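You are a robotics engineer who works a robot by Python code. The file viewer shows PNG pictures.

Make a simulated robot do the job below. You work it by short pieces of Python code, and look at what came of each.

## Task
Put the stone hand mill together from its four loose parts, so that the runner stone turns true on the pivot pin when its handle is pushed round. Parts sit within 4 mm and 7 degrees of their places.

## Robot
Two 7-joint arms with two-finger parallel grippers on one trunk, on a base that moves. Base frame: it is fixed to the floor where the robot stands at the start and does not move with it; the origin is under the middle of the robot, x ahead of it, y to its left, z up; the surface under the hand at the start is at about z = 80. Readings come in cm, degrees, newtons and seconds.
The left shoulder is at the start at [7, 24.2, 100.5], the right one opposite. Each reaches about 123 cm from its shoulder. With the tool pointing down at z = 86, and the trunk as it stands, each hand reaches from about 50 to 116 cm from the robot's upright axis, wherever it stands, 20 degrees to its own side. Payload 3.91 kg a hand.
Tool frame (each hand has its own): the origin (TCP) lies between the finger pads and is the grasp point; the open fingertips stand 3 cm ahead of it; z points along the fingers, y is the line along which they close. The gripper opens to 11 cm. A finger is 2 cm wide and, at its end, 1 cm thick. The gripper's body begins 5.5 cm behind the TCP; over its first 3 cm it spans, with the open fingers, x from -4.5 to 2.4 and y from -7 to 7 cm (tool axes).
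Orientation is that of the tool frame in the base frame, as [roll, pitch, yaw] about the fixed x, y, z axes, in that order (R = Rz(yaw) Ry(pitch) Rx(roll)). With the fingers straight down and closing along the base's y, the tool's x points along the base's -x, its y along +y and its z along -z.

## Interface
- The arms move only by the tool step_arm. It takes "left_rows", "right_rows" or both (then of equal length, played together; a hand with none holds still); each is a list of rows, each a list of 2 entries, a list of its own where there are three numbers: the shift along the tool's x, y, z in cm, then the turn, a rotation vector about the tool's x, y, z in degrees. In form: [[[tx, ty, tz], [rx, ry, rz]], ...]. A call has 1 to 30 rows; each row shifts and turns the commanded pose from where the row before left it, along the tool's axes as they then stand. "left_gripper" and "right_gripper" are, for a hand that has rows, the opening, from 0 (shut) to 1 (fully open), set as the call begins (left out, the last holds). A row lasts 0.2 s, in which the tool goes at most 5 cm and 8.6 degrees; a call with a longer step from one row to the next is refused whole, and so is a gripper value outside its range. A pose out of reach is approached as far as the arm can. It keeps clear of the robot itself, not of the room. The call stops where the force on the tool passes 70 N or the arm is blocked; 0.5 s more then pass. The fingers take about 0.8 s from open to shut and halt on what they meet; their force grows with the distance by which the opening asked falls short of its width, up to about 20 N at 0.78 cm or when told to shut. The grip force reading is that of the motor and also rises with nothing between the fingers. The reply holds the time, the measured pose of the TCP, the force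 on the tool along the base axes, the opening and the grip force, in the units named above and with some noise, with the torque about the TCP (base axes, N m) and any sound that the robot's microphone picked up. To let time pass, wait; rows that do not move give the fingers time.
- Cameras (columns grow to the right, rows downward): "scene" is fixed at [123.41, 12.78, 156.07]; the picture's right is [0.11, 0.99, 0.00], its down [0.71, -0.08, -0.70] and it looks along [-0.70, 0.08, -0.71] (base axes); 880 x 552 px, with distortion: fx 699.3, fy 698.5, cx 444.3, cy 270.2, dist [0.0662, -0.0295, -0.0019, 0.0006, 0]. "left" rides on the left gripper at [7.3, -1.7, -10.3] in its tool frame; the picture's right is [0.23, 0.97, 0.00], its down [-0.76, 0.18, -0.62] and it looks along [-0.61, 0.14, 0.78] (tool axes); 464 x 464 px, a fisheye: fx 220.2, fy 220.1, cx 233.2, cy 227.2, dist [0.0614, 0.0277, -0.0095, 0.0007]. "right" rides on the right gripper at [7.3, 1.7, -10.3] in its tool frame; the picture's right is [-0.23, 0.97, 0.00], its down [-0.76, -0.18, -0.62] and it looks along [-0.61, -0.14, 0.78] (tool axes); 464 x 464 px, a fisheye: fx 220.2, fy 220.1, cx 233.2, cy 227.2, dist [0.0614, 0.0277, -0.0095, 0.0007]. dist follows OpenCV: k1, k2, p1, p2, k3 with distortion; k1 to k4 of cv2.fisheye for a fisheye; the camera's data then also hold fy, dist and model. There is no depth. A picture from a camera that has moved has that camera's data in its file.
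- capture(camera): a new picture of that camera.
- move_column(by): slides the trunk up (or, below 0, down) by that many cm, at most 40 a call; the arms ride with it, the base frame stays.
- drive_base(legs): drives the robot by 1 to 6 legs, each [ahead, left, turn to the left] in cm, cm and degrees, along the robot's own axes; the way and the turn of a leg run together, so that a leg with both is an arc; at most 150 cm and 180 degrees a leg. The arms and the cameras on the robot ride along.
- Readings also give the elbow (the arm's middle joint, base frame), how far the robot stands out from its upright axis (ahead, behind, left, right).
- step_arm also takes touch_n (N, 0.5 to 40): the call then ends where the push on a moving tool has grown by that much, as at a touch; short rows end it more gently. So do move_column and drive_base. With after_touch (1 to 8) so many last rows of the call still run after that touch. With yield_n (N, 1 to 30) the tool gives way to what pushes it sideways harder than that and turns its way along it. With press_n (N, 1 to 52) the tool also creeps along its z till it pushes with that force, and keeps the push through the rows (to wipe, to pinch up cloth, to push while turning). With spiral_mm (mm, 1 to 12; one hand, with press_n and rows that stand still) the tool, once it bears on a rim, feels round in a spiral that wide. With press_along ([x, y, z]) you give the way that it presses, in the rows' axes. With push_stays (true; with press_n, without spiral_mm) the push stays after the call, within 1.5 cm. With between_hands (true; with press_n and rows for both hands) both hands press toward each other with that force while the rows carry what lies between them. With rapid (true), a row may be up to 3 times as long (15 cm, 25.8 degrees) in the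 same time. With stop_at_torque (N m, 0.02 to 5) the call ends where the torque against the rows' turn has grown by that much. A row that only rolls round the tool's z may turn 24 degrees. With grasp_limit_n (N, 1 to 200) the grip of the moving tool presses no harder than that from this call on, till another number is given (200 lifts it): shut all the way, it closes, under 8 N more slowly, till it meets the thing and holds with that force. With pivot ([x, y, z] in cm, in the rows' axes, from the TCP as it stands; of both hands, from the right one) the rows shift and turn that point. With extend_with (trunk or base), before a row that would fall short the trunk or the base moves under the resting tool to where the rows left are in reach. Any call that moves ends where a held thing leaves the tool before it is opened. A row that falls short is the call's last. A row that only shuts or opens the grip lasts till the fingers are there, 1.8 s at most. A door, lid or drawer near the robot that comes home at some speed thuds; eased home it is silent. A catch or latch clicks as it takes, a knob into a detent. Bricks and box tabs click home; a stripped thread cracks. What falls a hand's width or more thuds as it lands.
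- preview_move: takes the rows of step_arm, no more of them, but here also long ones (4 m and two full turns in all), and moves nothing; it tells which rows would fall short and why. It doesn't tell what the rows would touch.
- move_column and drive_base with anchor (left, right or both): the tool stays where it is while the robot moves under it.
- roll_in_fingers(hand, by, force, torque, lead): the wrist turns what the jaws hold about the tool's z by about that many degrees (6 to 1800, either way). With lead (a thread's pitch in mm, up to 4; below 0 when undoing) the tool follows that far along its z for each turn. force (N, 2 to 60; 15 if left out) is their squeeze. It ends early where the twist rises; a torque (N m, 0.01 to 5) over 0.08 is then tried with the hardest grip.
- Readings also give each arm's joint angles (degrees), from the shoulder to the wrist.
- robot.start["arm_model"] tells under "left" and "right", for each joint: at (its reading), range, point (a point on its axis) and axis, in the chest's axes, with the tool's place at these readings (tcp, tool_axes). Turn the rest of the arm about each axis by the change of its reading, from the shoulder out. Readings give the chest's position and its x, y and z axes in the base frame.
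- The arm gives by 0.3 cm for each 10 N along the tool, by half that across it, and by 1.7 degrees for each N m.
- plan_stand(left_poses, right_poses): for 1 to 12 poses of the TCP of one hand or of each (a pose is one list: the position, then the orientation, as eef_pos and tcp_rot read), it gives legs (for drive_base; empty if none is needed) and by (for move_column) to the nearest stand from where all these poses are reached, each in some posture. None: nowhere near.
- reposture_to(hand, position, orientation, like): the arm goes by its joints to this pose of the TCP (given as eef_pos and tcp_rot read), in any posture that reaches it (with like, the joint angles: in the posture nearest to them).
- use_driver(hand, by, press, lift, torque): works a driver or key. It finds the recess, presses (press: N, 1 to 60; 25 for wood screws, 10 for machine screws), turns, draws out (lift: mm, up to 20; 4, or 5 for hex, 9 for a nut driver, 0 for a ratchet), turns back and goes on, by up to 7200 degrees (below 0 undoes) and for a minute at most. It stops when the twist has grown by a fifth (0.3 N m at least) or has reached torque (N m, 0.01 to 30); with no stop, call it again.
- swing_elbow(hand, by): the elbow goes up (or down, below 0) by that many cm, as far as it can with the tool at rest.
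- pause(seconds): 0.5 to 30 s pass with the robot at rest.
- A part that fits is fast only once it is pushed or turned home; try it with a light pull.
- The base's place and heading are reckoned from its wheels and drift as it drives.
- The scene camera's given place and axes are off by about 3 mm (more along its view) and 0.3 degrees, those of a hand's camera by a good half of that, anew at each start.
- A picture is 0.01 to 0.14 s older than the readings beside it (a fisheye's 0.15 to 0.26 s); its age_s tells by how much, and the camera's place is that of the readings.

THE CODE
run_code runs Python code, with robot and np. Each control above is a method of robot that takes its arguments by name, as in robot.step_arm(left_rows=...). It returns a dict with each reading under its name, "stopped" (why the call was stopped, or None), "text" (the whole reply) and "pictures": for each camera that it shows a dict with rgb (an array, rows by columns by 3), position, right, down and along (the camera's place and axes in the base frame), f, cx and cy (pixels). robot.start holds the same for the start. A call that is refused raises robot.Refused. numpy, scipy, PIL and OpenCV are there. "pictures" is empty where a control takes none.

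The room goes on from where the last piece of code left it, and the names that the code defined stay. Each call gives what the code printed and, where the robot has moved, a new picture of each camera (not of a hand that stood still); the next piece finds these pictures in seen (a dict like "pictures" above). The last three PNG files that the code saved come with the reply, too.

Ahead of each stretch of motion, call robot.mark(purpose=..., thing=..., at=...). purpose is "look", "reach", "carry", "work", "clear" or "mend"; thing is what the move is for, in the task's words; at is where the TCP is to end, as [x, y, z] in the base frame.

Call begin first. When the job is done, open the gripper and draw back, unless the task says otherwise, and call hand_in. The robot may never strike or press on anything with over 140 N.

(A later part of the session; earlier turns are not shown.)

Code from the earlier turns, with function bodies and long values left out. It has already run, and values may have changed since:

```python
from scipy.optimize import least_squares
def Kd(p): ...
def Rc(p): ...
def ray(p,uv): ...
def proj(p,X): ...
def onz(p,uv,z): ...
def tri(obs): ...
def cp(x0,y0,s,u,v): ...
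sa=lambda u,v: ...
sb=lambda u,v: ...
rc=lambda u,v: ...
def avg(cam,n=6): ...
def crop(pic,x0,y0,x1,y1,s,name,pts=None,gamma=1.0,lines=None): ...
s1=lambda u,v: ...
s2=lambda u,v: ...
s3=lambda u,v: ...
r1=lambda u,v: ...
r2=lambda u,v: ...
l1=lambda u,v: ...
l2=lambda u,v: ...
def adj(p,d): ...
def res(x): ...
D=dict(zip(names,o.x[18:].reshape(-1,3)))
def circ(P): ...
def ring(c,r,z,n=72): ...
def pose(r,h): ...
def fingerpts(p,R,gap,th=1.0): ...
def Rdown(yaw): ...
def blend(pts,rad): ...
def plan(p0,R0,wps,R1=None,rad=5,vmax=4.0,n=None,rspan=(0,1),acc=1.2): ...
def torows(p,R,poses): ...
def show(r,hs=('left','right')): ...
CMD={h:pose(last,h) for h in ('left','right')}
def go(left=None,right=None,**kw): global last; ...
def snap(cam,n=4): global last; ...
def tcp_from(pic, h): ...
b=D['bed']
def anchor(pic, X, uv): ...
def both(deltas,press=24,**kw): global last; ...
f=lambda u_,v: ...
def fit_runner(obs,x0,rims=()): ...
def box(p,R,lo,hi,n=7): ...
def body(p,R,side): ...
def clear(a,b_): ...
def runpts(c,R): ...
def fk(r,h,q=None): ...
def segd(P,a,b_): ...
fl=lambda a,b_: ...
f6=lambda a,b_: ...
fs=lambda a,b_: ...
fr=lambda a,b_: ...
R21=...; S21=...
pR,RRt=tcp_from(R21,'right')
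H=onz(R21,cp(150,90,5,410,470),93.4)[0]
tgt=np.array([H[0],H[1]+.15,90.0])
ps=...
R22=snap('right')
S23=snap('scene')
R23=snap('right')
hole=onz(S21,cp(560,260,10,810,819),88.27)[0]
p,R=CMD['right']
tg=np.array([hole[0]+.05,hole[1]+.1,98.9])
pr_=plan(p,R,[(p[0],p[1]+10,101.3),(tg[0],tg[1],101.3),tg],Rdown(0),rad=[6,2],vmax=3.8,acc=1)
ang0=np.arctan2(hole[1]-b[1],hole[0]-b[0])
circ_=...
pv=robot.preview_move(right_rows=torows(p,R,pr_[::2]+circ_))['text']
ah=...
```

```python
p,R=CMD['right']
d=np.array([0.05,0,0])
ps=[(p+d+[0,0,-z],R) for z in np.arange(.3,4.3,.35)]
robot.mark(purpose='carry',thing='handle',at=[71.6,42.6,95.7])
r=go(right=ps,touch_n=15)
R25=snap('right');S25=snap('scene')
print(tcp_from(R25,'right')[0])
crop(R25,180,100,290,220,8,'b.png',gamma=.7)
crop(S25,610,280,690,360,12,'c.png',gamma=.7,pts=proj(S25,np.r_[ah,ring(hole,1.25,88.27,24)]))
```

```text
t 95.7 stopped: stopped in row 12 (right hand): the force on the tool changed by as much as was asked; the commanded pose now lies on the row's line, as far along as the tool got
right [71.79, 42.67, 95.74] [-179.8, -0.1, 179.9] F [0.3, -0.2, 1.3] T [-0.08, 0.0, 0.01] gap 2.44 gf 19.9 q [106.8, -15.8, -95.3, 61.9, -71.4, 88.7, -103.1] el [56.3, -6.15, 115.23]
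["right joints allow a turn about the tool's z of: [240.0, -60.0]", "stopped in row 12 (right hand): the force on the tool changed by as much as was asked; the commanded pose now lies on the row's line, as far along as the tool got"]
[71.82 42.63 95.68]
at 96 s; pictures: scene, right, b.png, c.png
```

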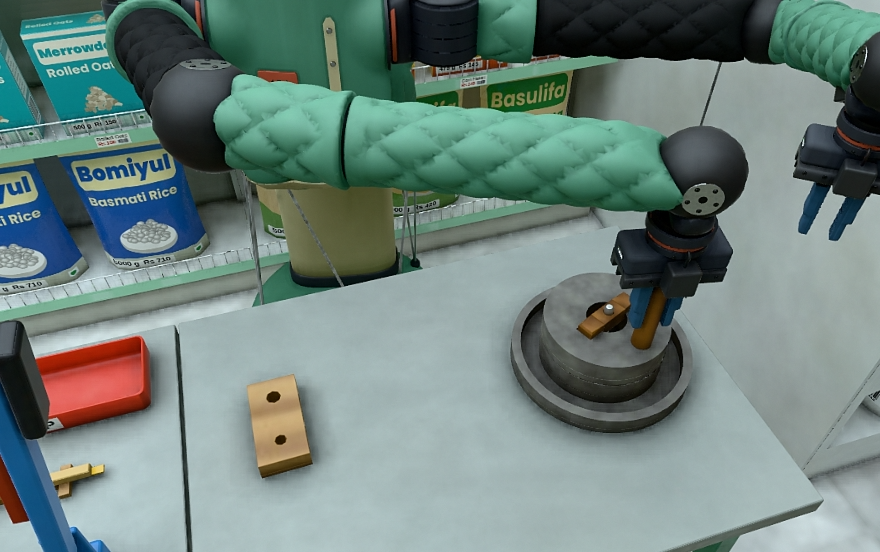

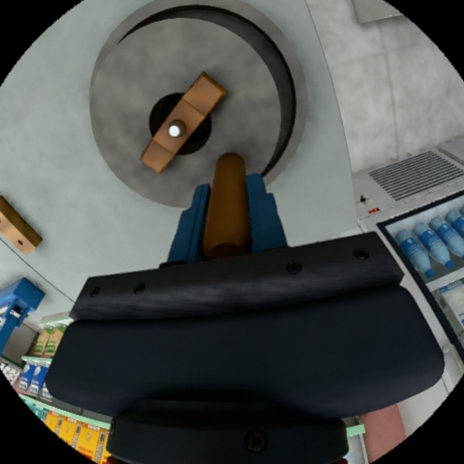

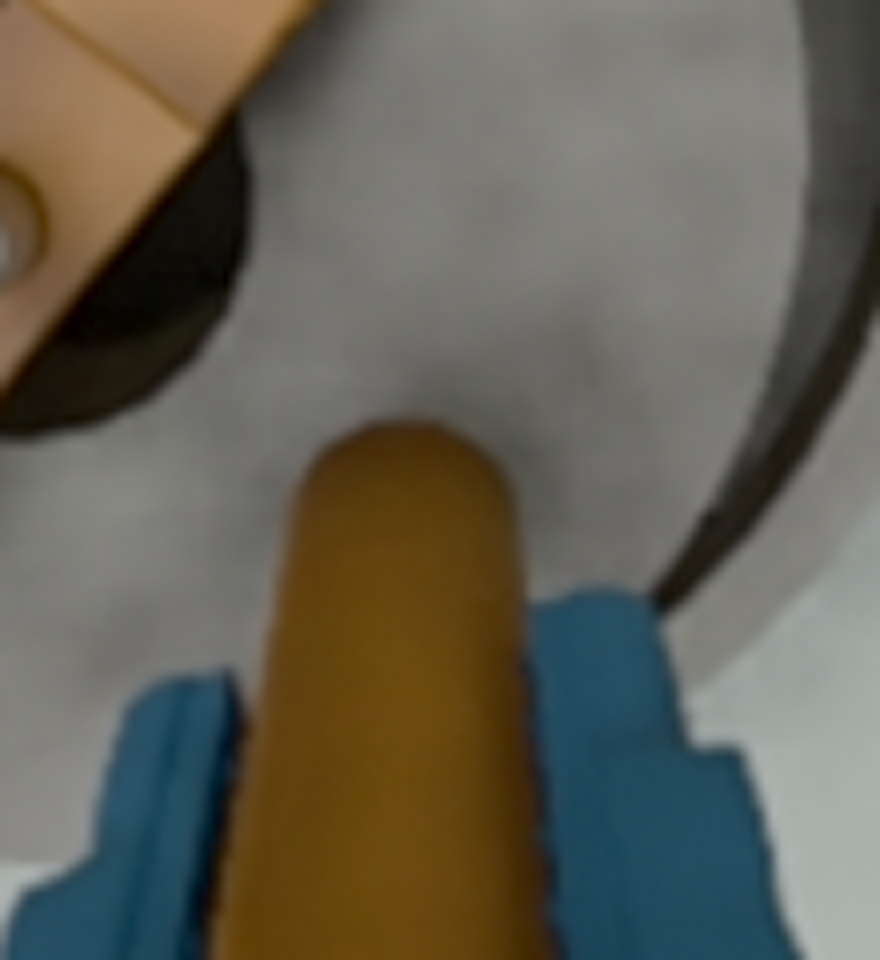

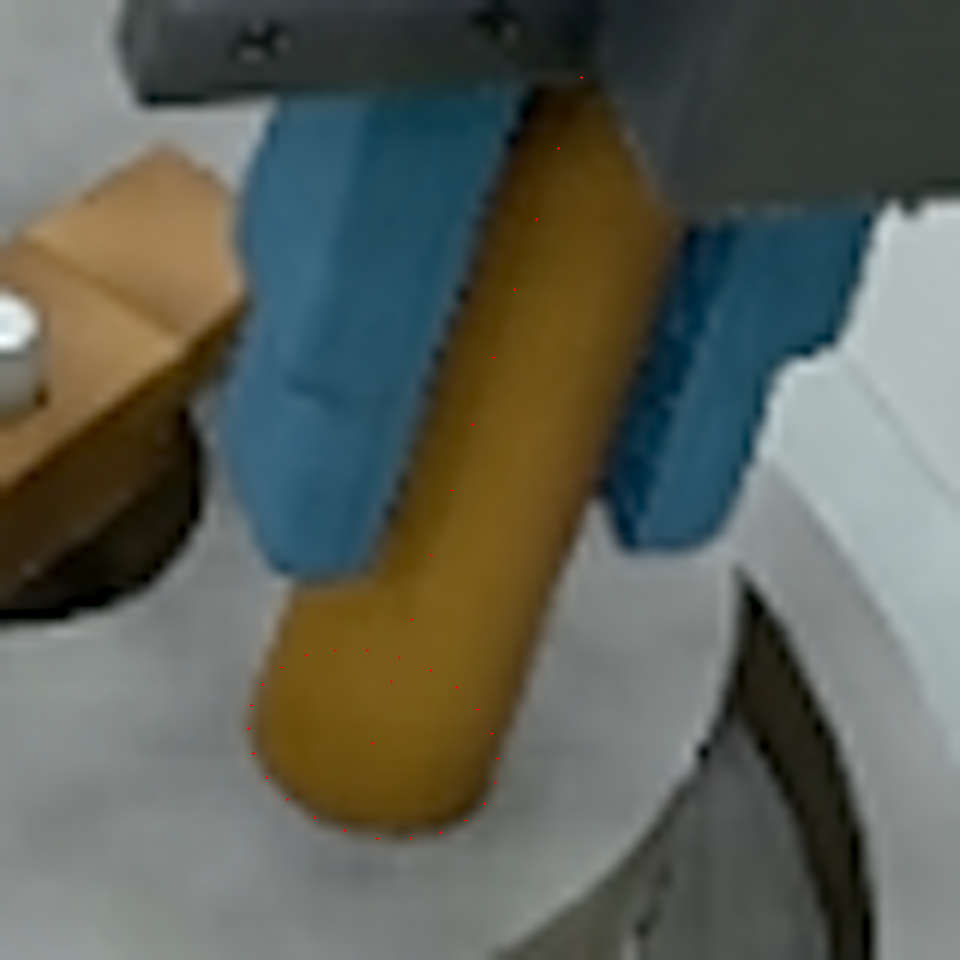

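```python
p0_,R0_=CMD['right']
rad=5.39; cen=p0_-rad*np.array([np.cos(ang0),np.sin(ang0),0])
def arc(a): return (cen+rad*np.array([np.cos(ang0+np.radians(a)),np.sin(ang0+np.radians(a)),0]),R0_)
ps=[arc(a) for a in np.arange(5,91,5)]
robot.mark(purpose='work',thing='handle',at=list(ps[-1][0]))
r=go(right=ps,touch_n=22)
S26=snap('scene');L26=snap('left')
top=np.r_[ring(b,8.05,88.27),ring(b,8.05,84.66)]
crop(S26,520,240,700,420,5,'c.png',gamma=.7,pts=proj(S26,np.r_[top,[[b[0],b[1],90.17]]]))
```

```text
t 99.7 stopped: None
right [64.12, 44.24, 95.74] [179.1, -0.6, -179.7] F [5.1, 11.4, -2.4] T [0.4, 0.17, 0.09] gap 2.41 gf 19.9 q [107.7, -15.1, -93.5, 71.3, -71.0, 86.6, -94.8] el [56.08, -6.55, 116.36]
["right joints allow a turn about the tool's z of: [200.0, -70.0]"]
at 100 s; pictures: scene, right, c.png
```

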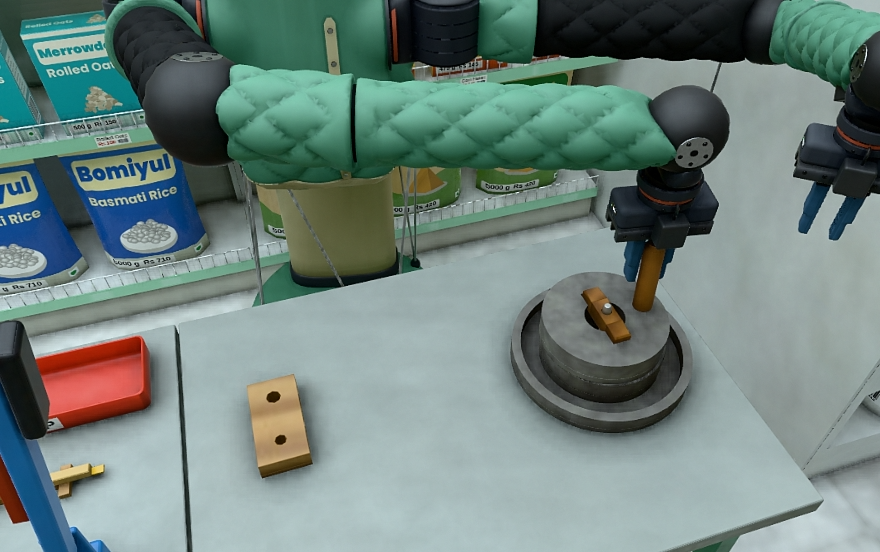

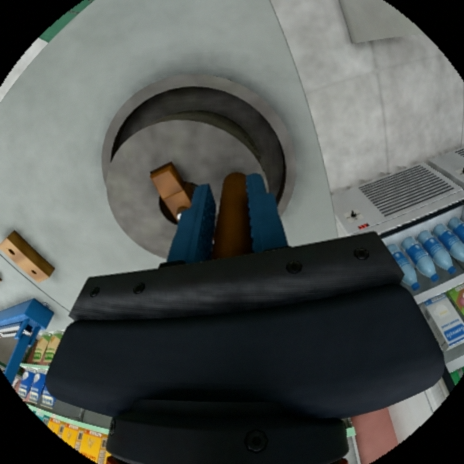

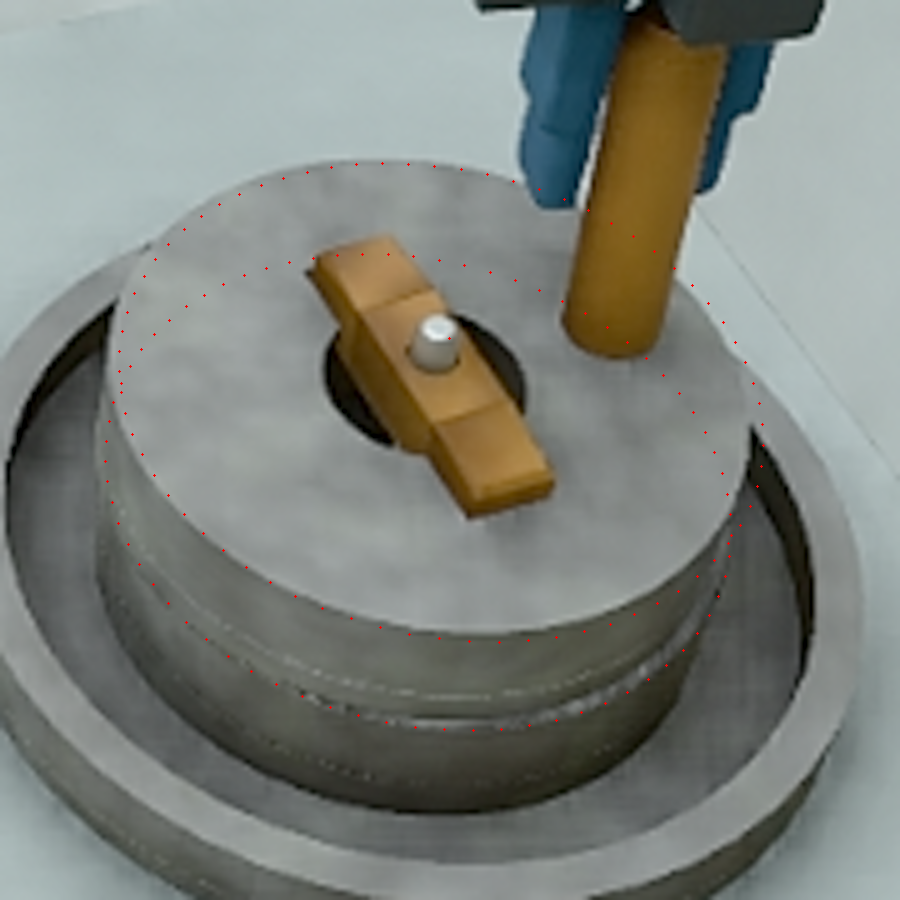

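```python
from scipy.ndimage import map_coordinates, gaussian_filter
def rim_fit(pic,c0,z=88.27,angs=None):
    # sub-pixel edge of the runner's top rim along its near side (light top, dark wall) and far side
    g=pic['rgb'].astype(float).mean(2); P=[]
    for a in np.radians(angs):
        rr=np.linspace(7.3,8.8,76); X=np.c_[c0[0]+rr*np.cos(a),c0[1]+rr*np.sin(a),np.full(76,z)]
        uv=proj(pic,X); v=map_coordinates(g,[uv[:,1],uv[:,0]],order=3); d=np.abs(np.gradient(gaussian_filter(v,2)))
        i=np.argmax(d[4:-4])+4; P.append(X[i])
    P=np.array(P); o=least_squares(lambda c:np.hypot(P[:,0]-c[0],P[:,1]-c[1])-8.05,c0[:2],loss='soft_l1',f_scale=.03)
    return o.x,np.median(np.abs(o.fun))
A=np.r_[np.arange(-100,30,4),np.arange(165,200,4)]
for nm,pic in (('before',S21),('now',S26)):
    c,e_=rim_fit(pic,b,angs=A); print(nm,c-b[:2],e_)
print('pin top',onz(S26,cp(520,240,5,437,328),90.17)[0]-b)
R26=snap('right')
crop(R26,140,140,320,280,5,'b.png',gamma=.6)
crop(L26,20,130,180,260,6,'a.png',gamma=.7,pts=proj(L26,top))
```

```text
before [-0.11 -0.01] 0.019765042065650107
now [-0.29 -0.22] 0.026869289413446573
pin top [-0.35 -0.2   5.51]
at 100 s; pictures: b.png, a.png
```

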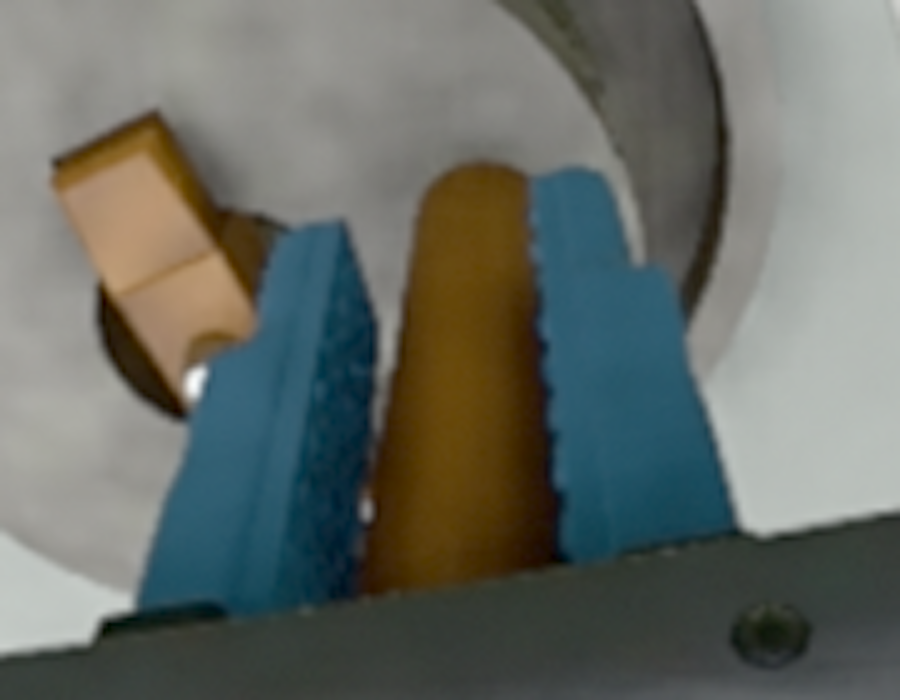

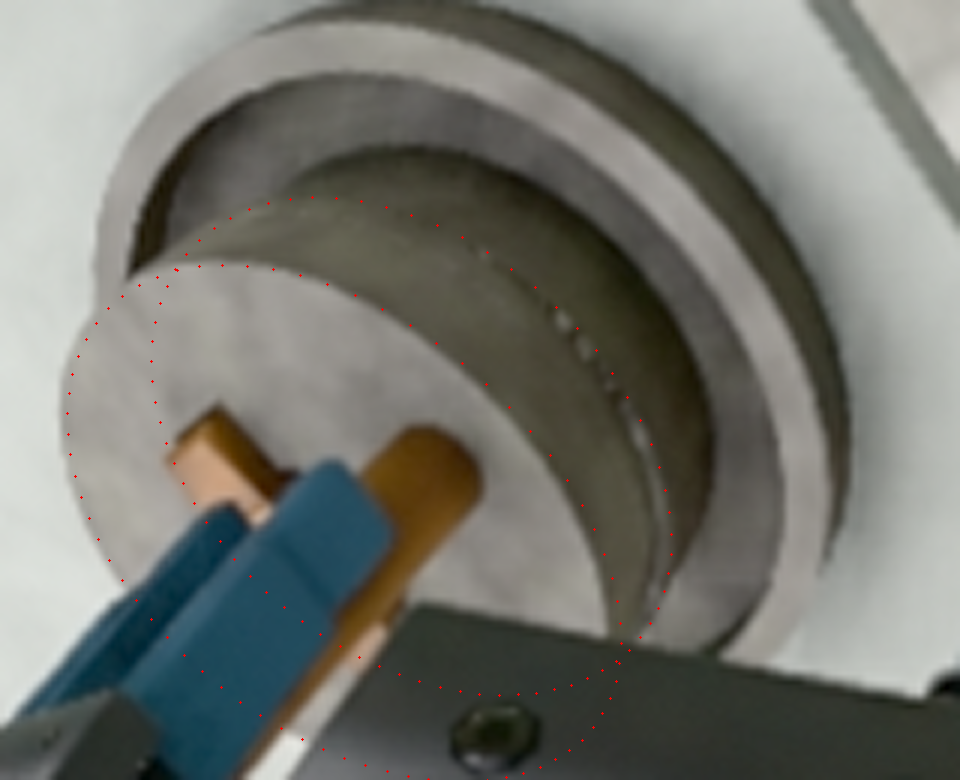

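```python
p,R=CMD['right'];d=np.array([.75,.55,0])
robot.mark(purpose='work',thing='handle',at=list(p+d))
r=go(right=[(p+d*f_,R) for f_ in (.2,.5,.8,1,1,1)])
S27=snap('scene');L27=snap('left')
c,e_=rim_fit(S27,b,angs=A); print(c-b[:2],e_)
crop(S27,520,240,700,420,5,'c.png',gamma=.7,pts=proj(S27,np.r_[top,[[b[0],b[1],90.17]]]))
crop(L27,20,130,180,260,6,'a.png',gamma=.7,pts=proj(L27,top))
```

```text
t 100.9 stopped: None
right [64.85, 44.54, 95.67] [179.9, -0.8, 180.0] F [-5.0, -0.8, 0.1] T [-0.04, 0.28, 0.0] gap 2.3 gf 19.4 q [107.6, -16.1, -93.7, 69.0, -70.8, 87.7, -95.8] el [55.68, -5.74, 115.94]
["right joints allow a turn about the tool's z of: [200.0, -70.0]"]
[-0.2  -0.23] 0.017930923253887343
at 101 s; pictures: scene, right, c.png, a.png
```

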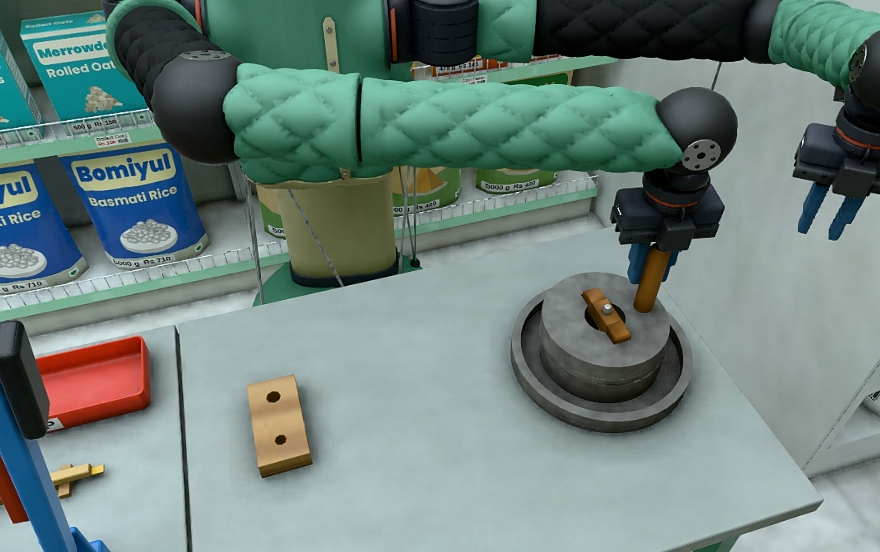

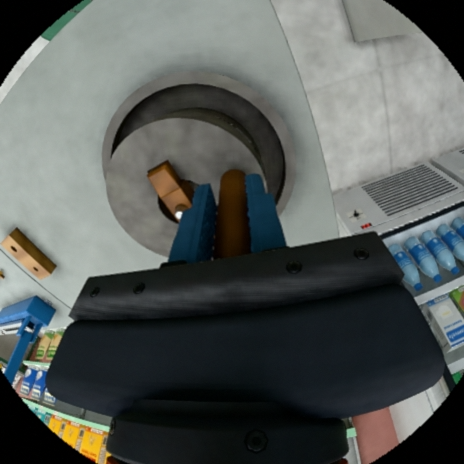

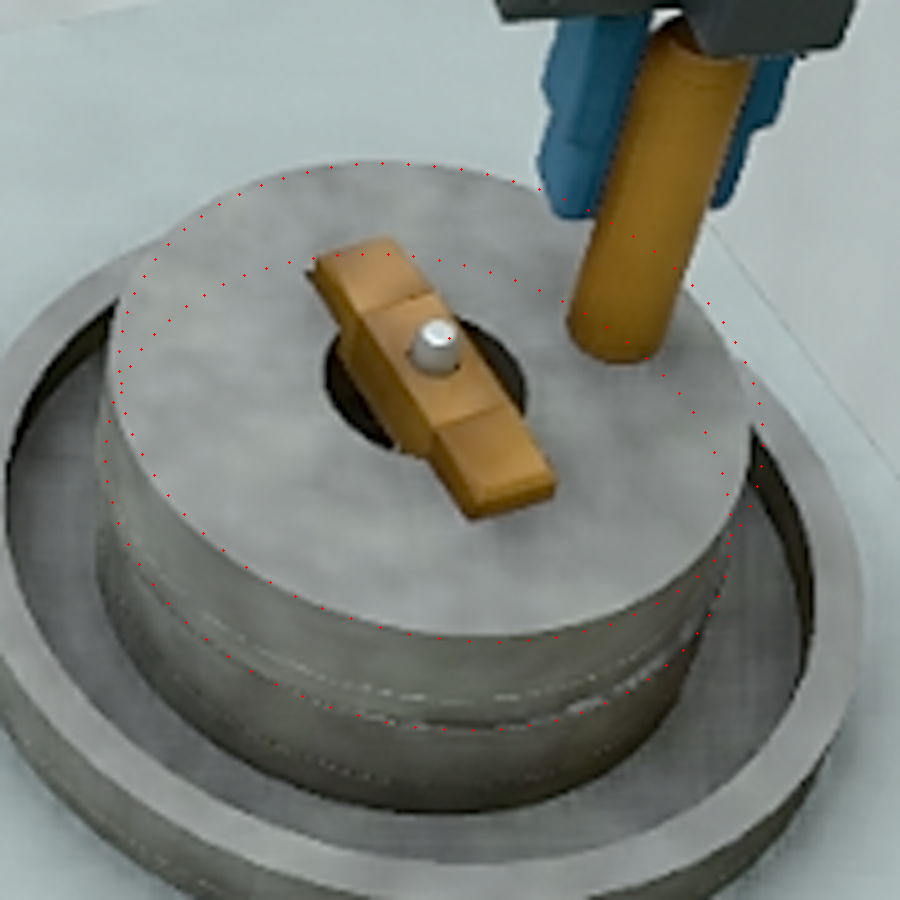

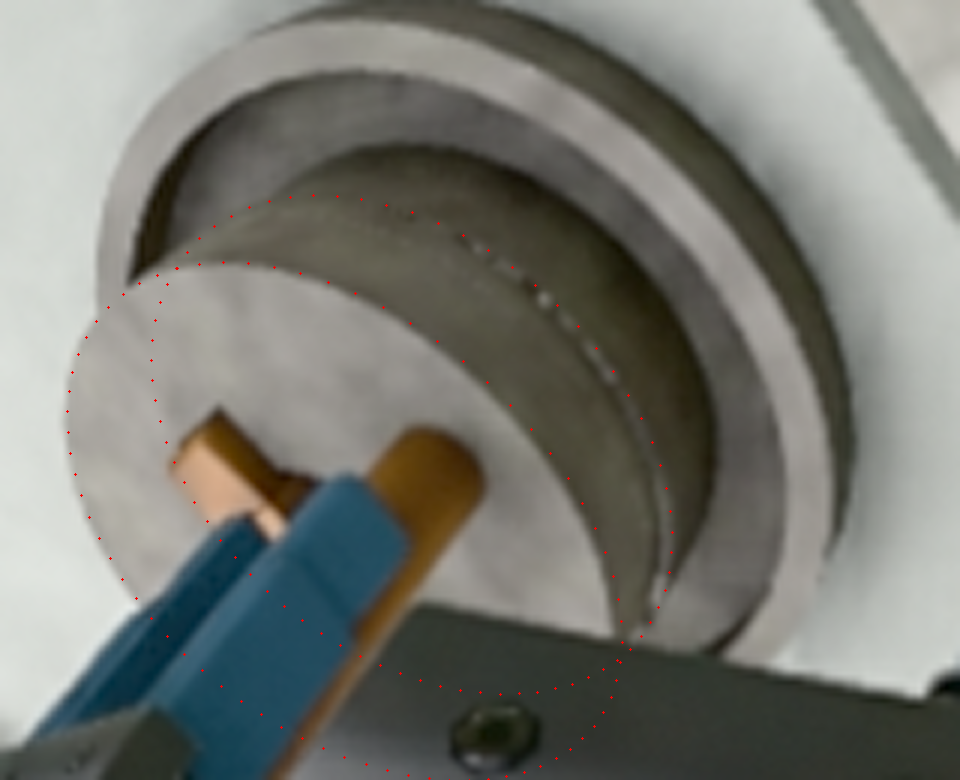

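```python
p,R=CMD['right'];d=np.array([.25,.5,0])
robot.mark(purpose='work',thing='handle',at=list(p+d))
r=go(right=[(p+d*f_,R) for f_ in (.3,.7,1,1,1)])
S27=snap('scene');L27=snap('left')
c,e_=rim_fit(S27,b,angs=A); print(c-b[:2],e_)
crop(S27,520,240,700,420,5,'c.png',gamma=.7,pts=proj(S27,np.r_[top,[[b[0],b[1],90.17]]]))
crop(L27,20,130,180,260,6,'a.png',gamma=.7,pts=proj(L27,top))
```

```text
t 102.0 stopped: None
right [65.21, 45.05, 95.62] [-179.5, -0.4, 179.9] F [-2.2, -4.8, 0.1] T [-0.34, 0.05, -0.05] gap 2.31 gf 20.2 q [107.7, -16.9, -94.0, 67.6, -71.0, 88.2, -96.3] el [55.2, -5.0, 115.85]
["right joints allow a turn about the tool's z of: [200.0, -70.0]"]
[-0.02  0.01] 0.014829060017333973
at 102 s; pictures: scene, right, c.png, a.png
```

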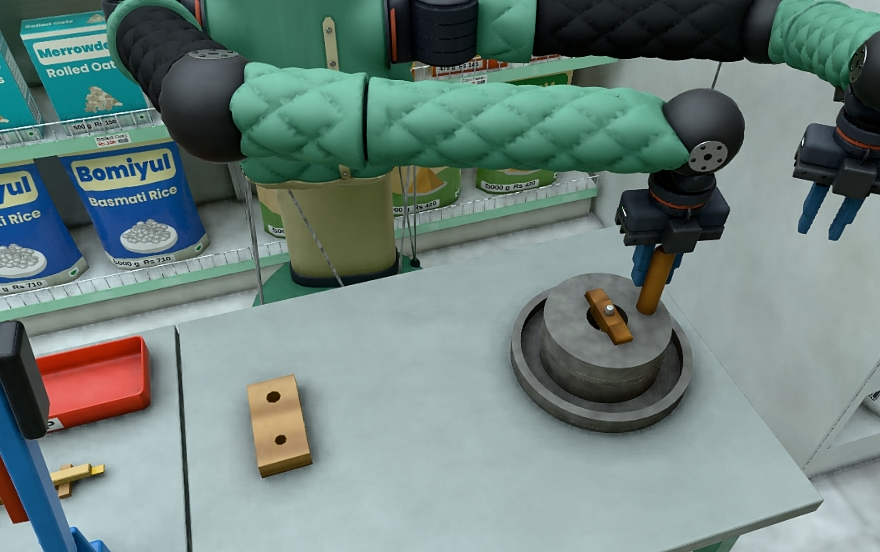

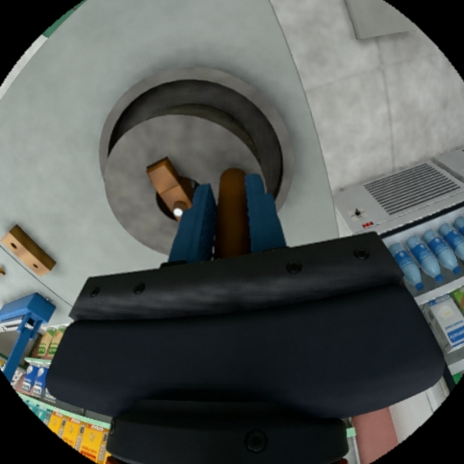

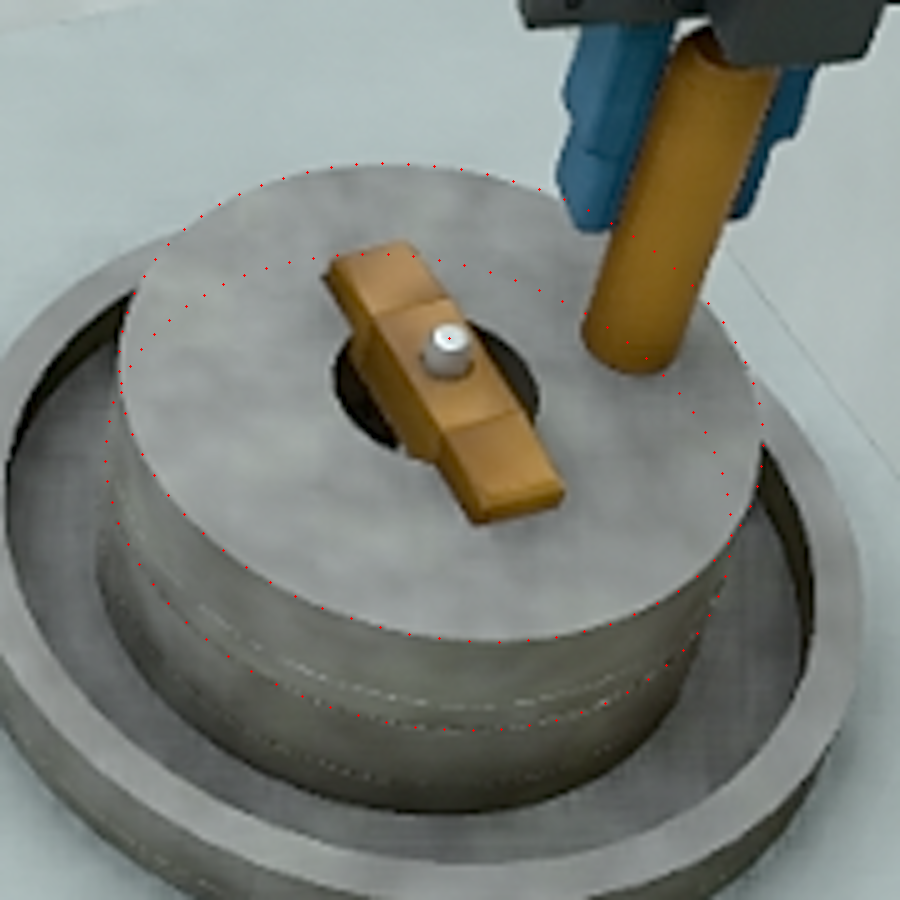

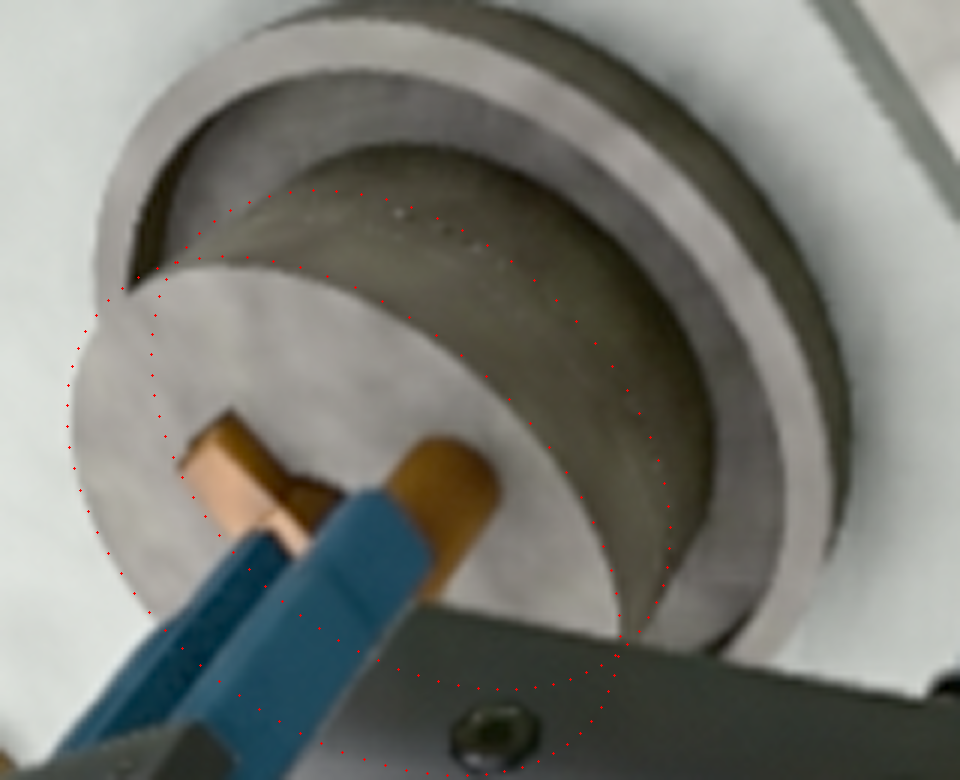

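```python
robot.mark(purpose='clear',thing='handle',at=[64,22,106])
r=go(right=[CMD['right']],right_gripper=0.55)
p,R=CMD['right']
ps=plan(p,R,[(p[0]-1,p[1],106),(64,22,106)],rad=3,vmax=3.8,acc=1)
pv=robot.preview_move(right_rows=torows(p,R,ps))['text'];print(pv)
if 'every row' in pv:
    r=go(right=ps+[ps[-1]]*2)
    S28=snap('scene');L28=snap('left');R28=snap('right')
    c,e_=rim_fit(S28,b,angs=A); print(c-b[:2],e_)
    crop(S28,500,220,710,440,5,'c.png',gamma=.7,pts=proj(S28,np.r_[top,[[b[0],b[1],90.17]]]))
    crop(L28,20,120,180,260,6,'a.png',gamma=.7)
    crop(R28,280,60,464,260,5,'b.png',gamma=.7)
```

```text
t 103.7 stopped: None
right [65.19, 45.1, 95.65] [-179.2, -0.2, -180.0] F [-0.1, -0.2, -0.1] T [0.01, 0.02, 0.0] gap 6.01 gf 0.1 q [107.8, -17.0, -94.0, 67.6, -71.0, 88.5, -96.3] el [55.4, -4.91, 115.95]
["right joints allow a turn about the tool's z of: [200.0, -70.0]"]
every row is in reach
t 106.7 stopped: None
right [63.91, 21.98, 105.7] [180.0, -0.2, -179.9] F [-0.4, 0.7, 0.2] T [0.0, -0.03, -0.02] gap 6.01 gf 0.1 q [112.7, 8.3, -88.9, 94.5, -67.5, 92.1, -93.0] el [56.68, -28.38, 121.75]
["right joints allow a turn about the tool's z of: [310.0, -80.0]"]
[-0.02  0.01] 0.01413049945314171
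at 107 s; pictures: scene, right, c.png, a.png, b.png
```

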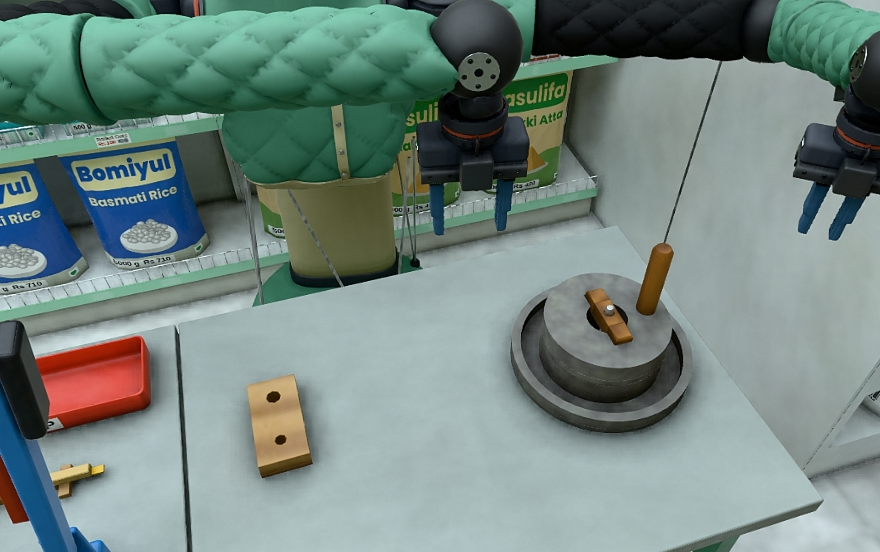

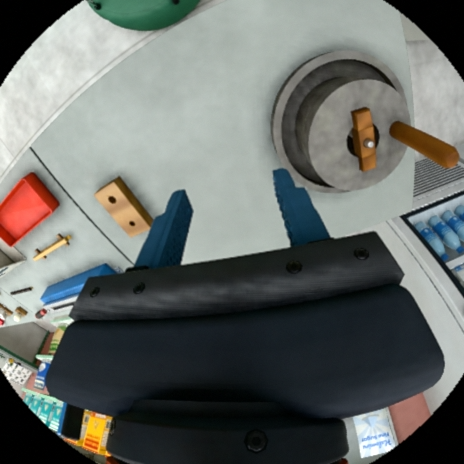

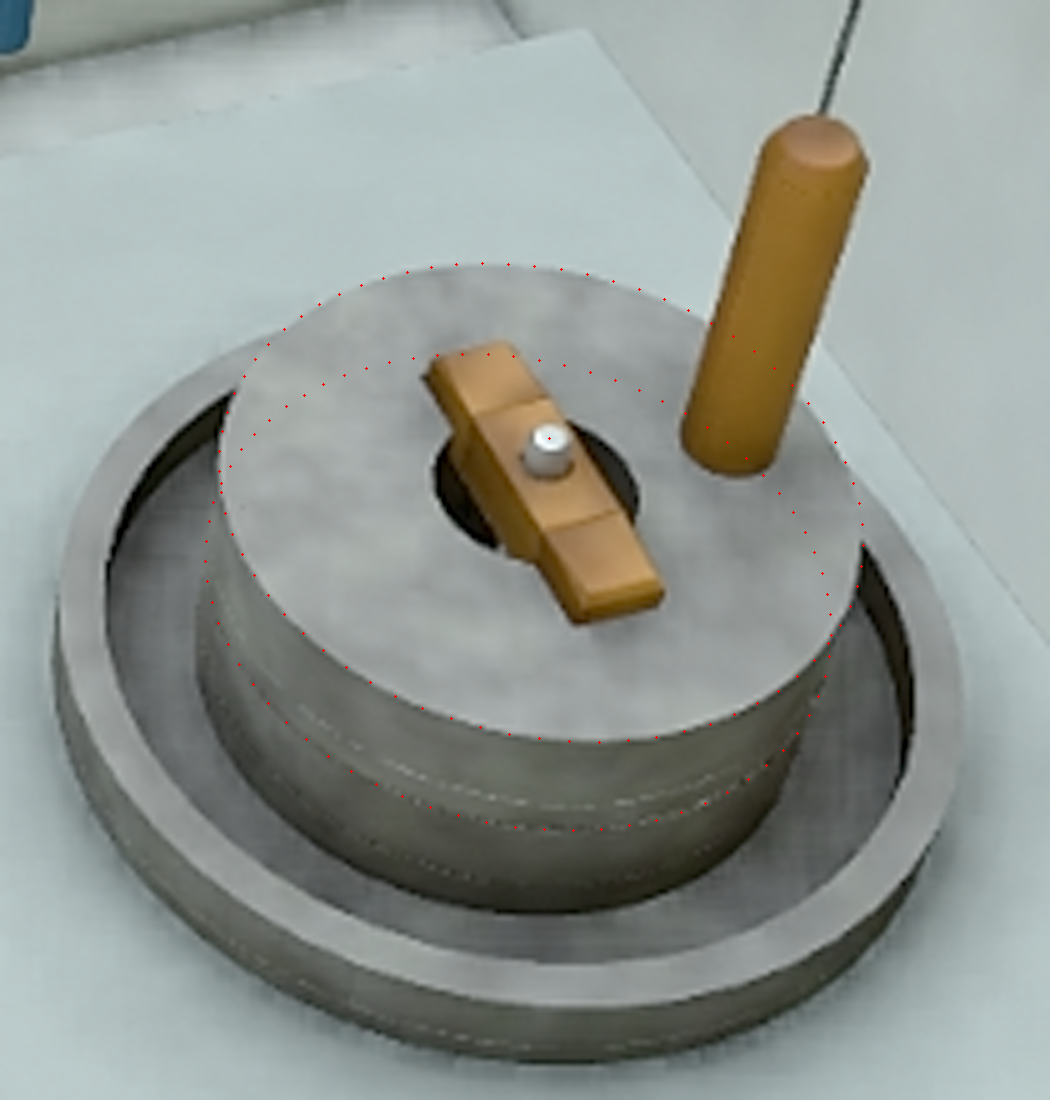

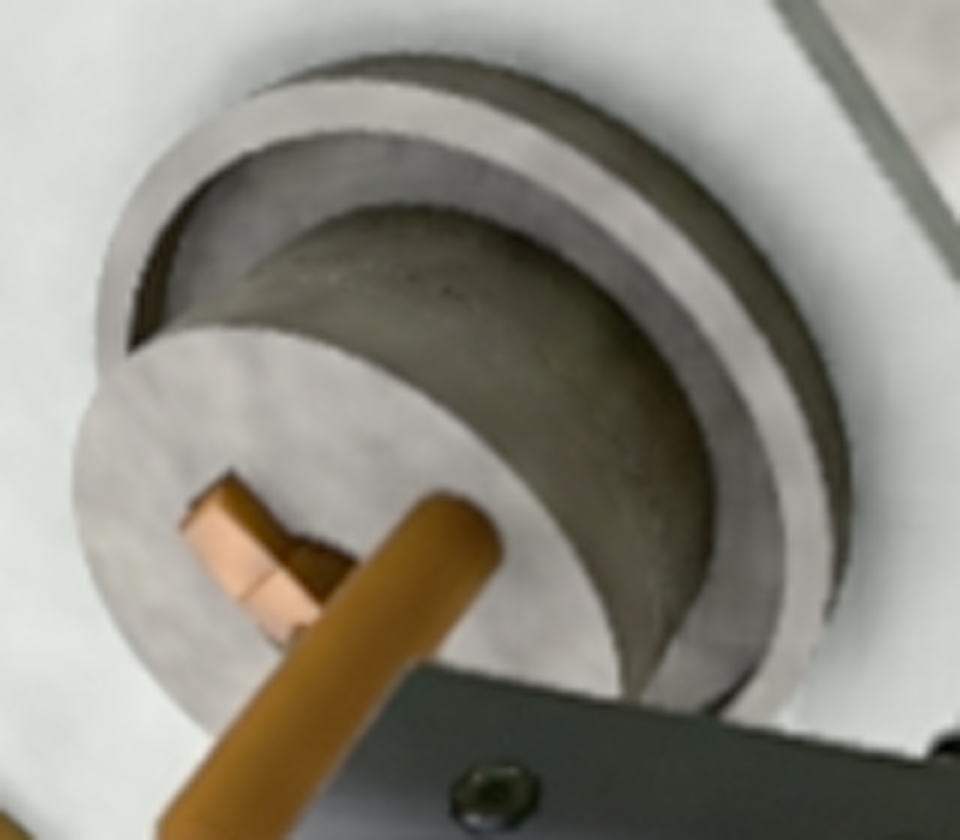

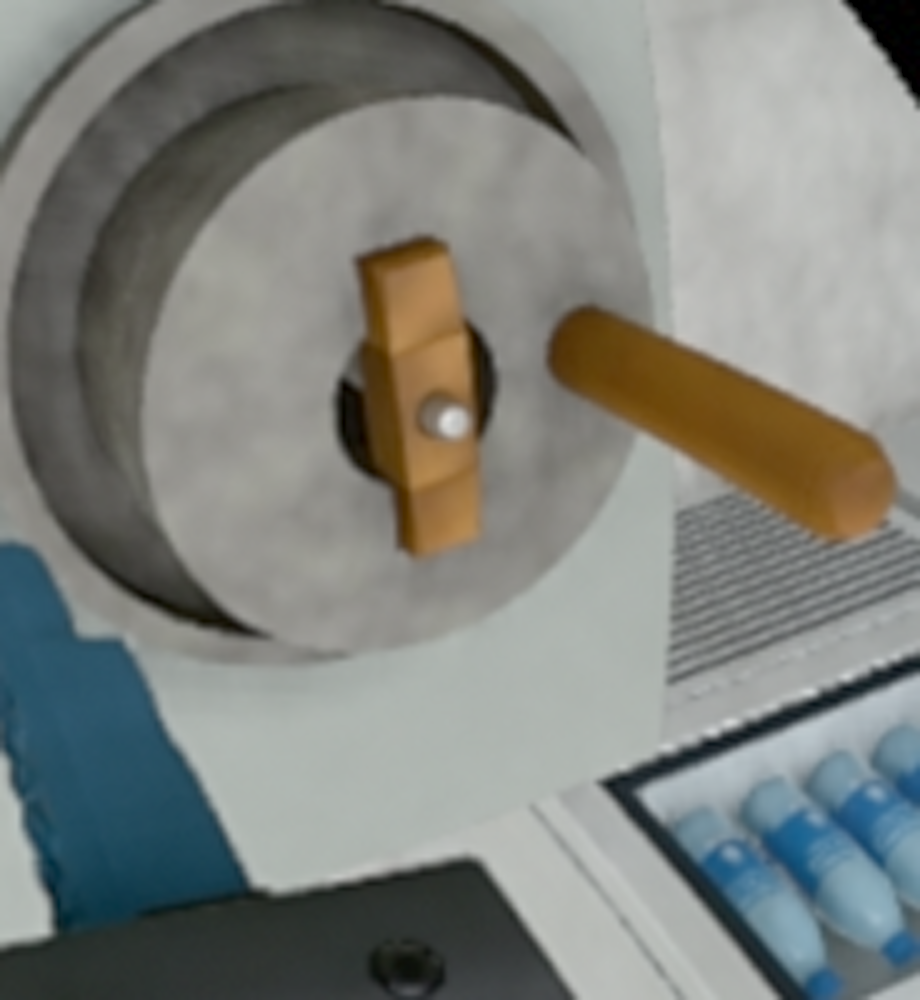

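```python
fs=lambda a,b_:cp(500,220,5,a,b_); fr=lambda a,b_:cp(280,60,5,a,b_)
print('pin top',tri([(S28,fs(549,438)),(R28,fr(451,423))]))
Rq=anchor(R28,np.r_[b[:2],90.17],fr(451,423))
Ht,e_=tri([(S28,fs(820,143)),(Rq,fr(866,492))]);Hb=onz(S28,fs(731,440),88.3)[0]
print('handle top',Ht,e_,'base',Hb,'lean',np.degrees(np.arctan2(np.linalg.norm((Ht-Hb)[:2]),Ht[2]-Hb[2])),'radius',np.linalg.norm(Hb[:2]-b[:2]))
for a,c in [((476,414),(388,357)),((550,397),(464,330)),((541,532),(408,490)),((618,511),(478,468))]: print('bridge',tri([(S28,fs(*a)),(Rq,fr(*c))]))
```

```text
pin top (array([67.22, 39.52, 90.19]), [array([ 0., -0.]), array([-0.1,  0. ])])
handle top [66.11 44.91 98.87] [array([ 0.4, -0.4]), array([-0.5,  0. ])] base [66.18 44.89 88.3 ] lean 0.3878593744117323 radius 5.478977935405456
bridge (array([65.5 , 38.15, 89.3 ]), [array([-0.6,  0.3]), array([ 0.7, -0.1])])
bridge (array([65.02, 40.31, 89.24]), [array([ 0.1, -0. ]), array([-0.1,  0. ])])
bridge (array([69.4 , 38.88, 89.18]), [array([ 0., -0.]), array([-0.,  0.])])
bridge (array([68.99, 40.97, 89.28]), [array([ 0.4, -0.2]), array([-0.4,  0. ])])
at 107 s; pictures: none, as the robot has not moved
```

Request:
hand_in()

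```text
Handed in.
```

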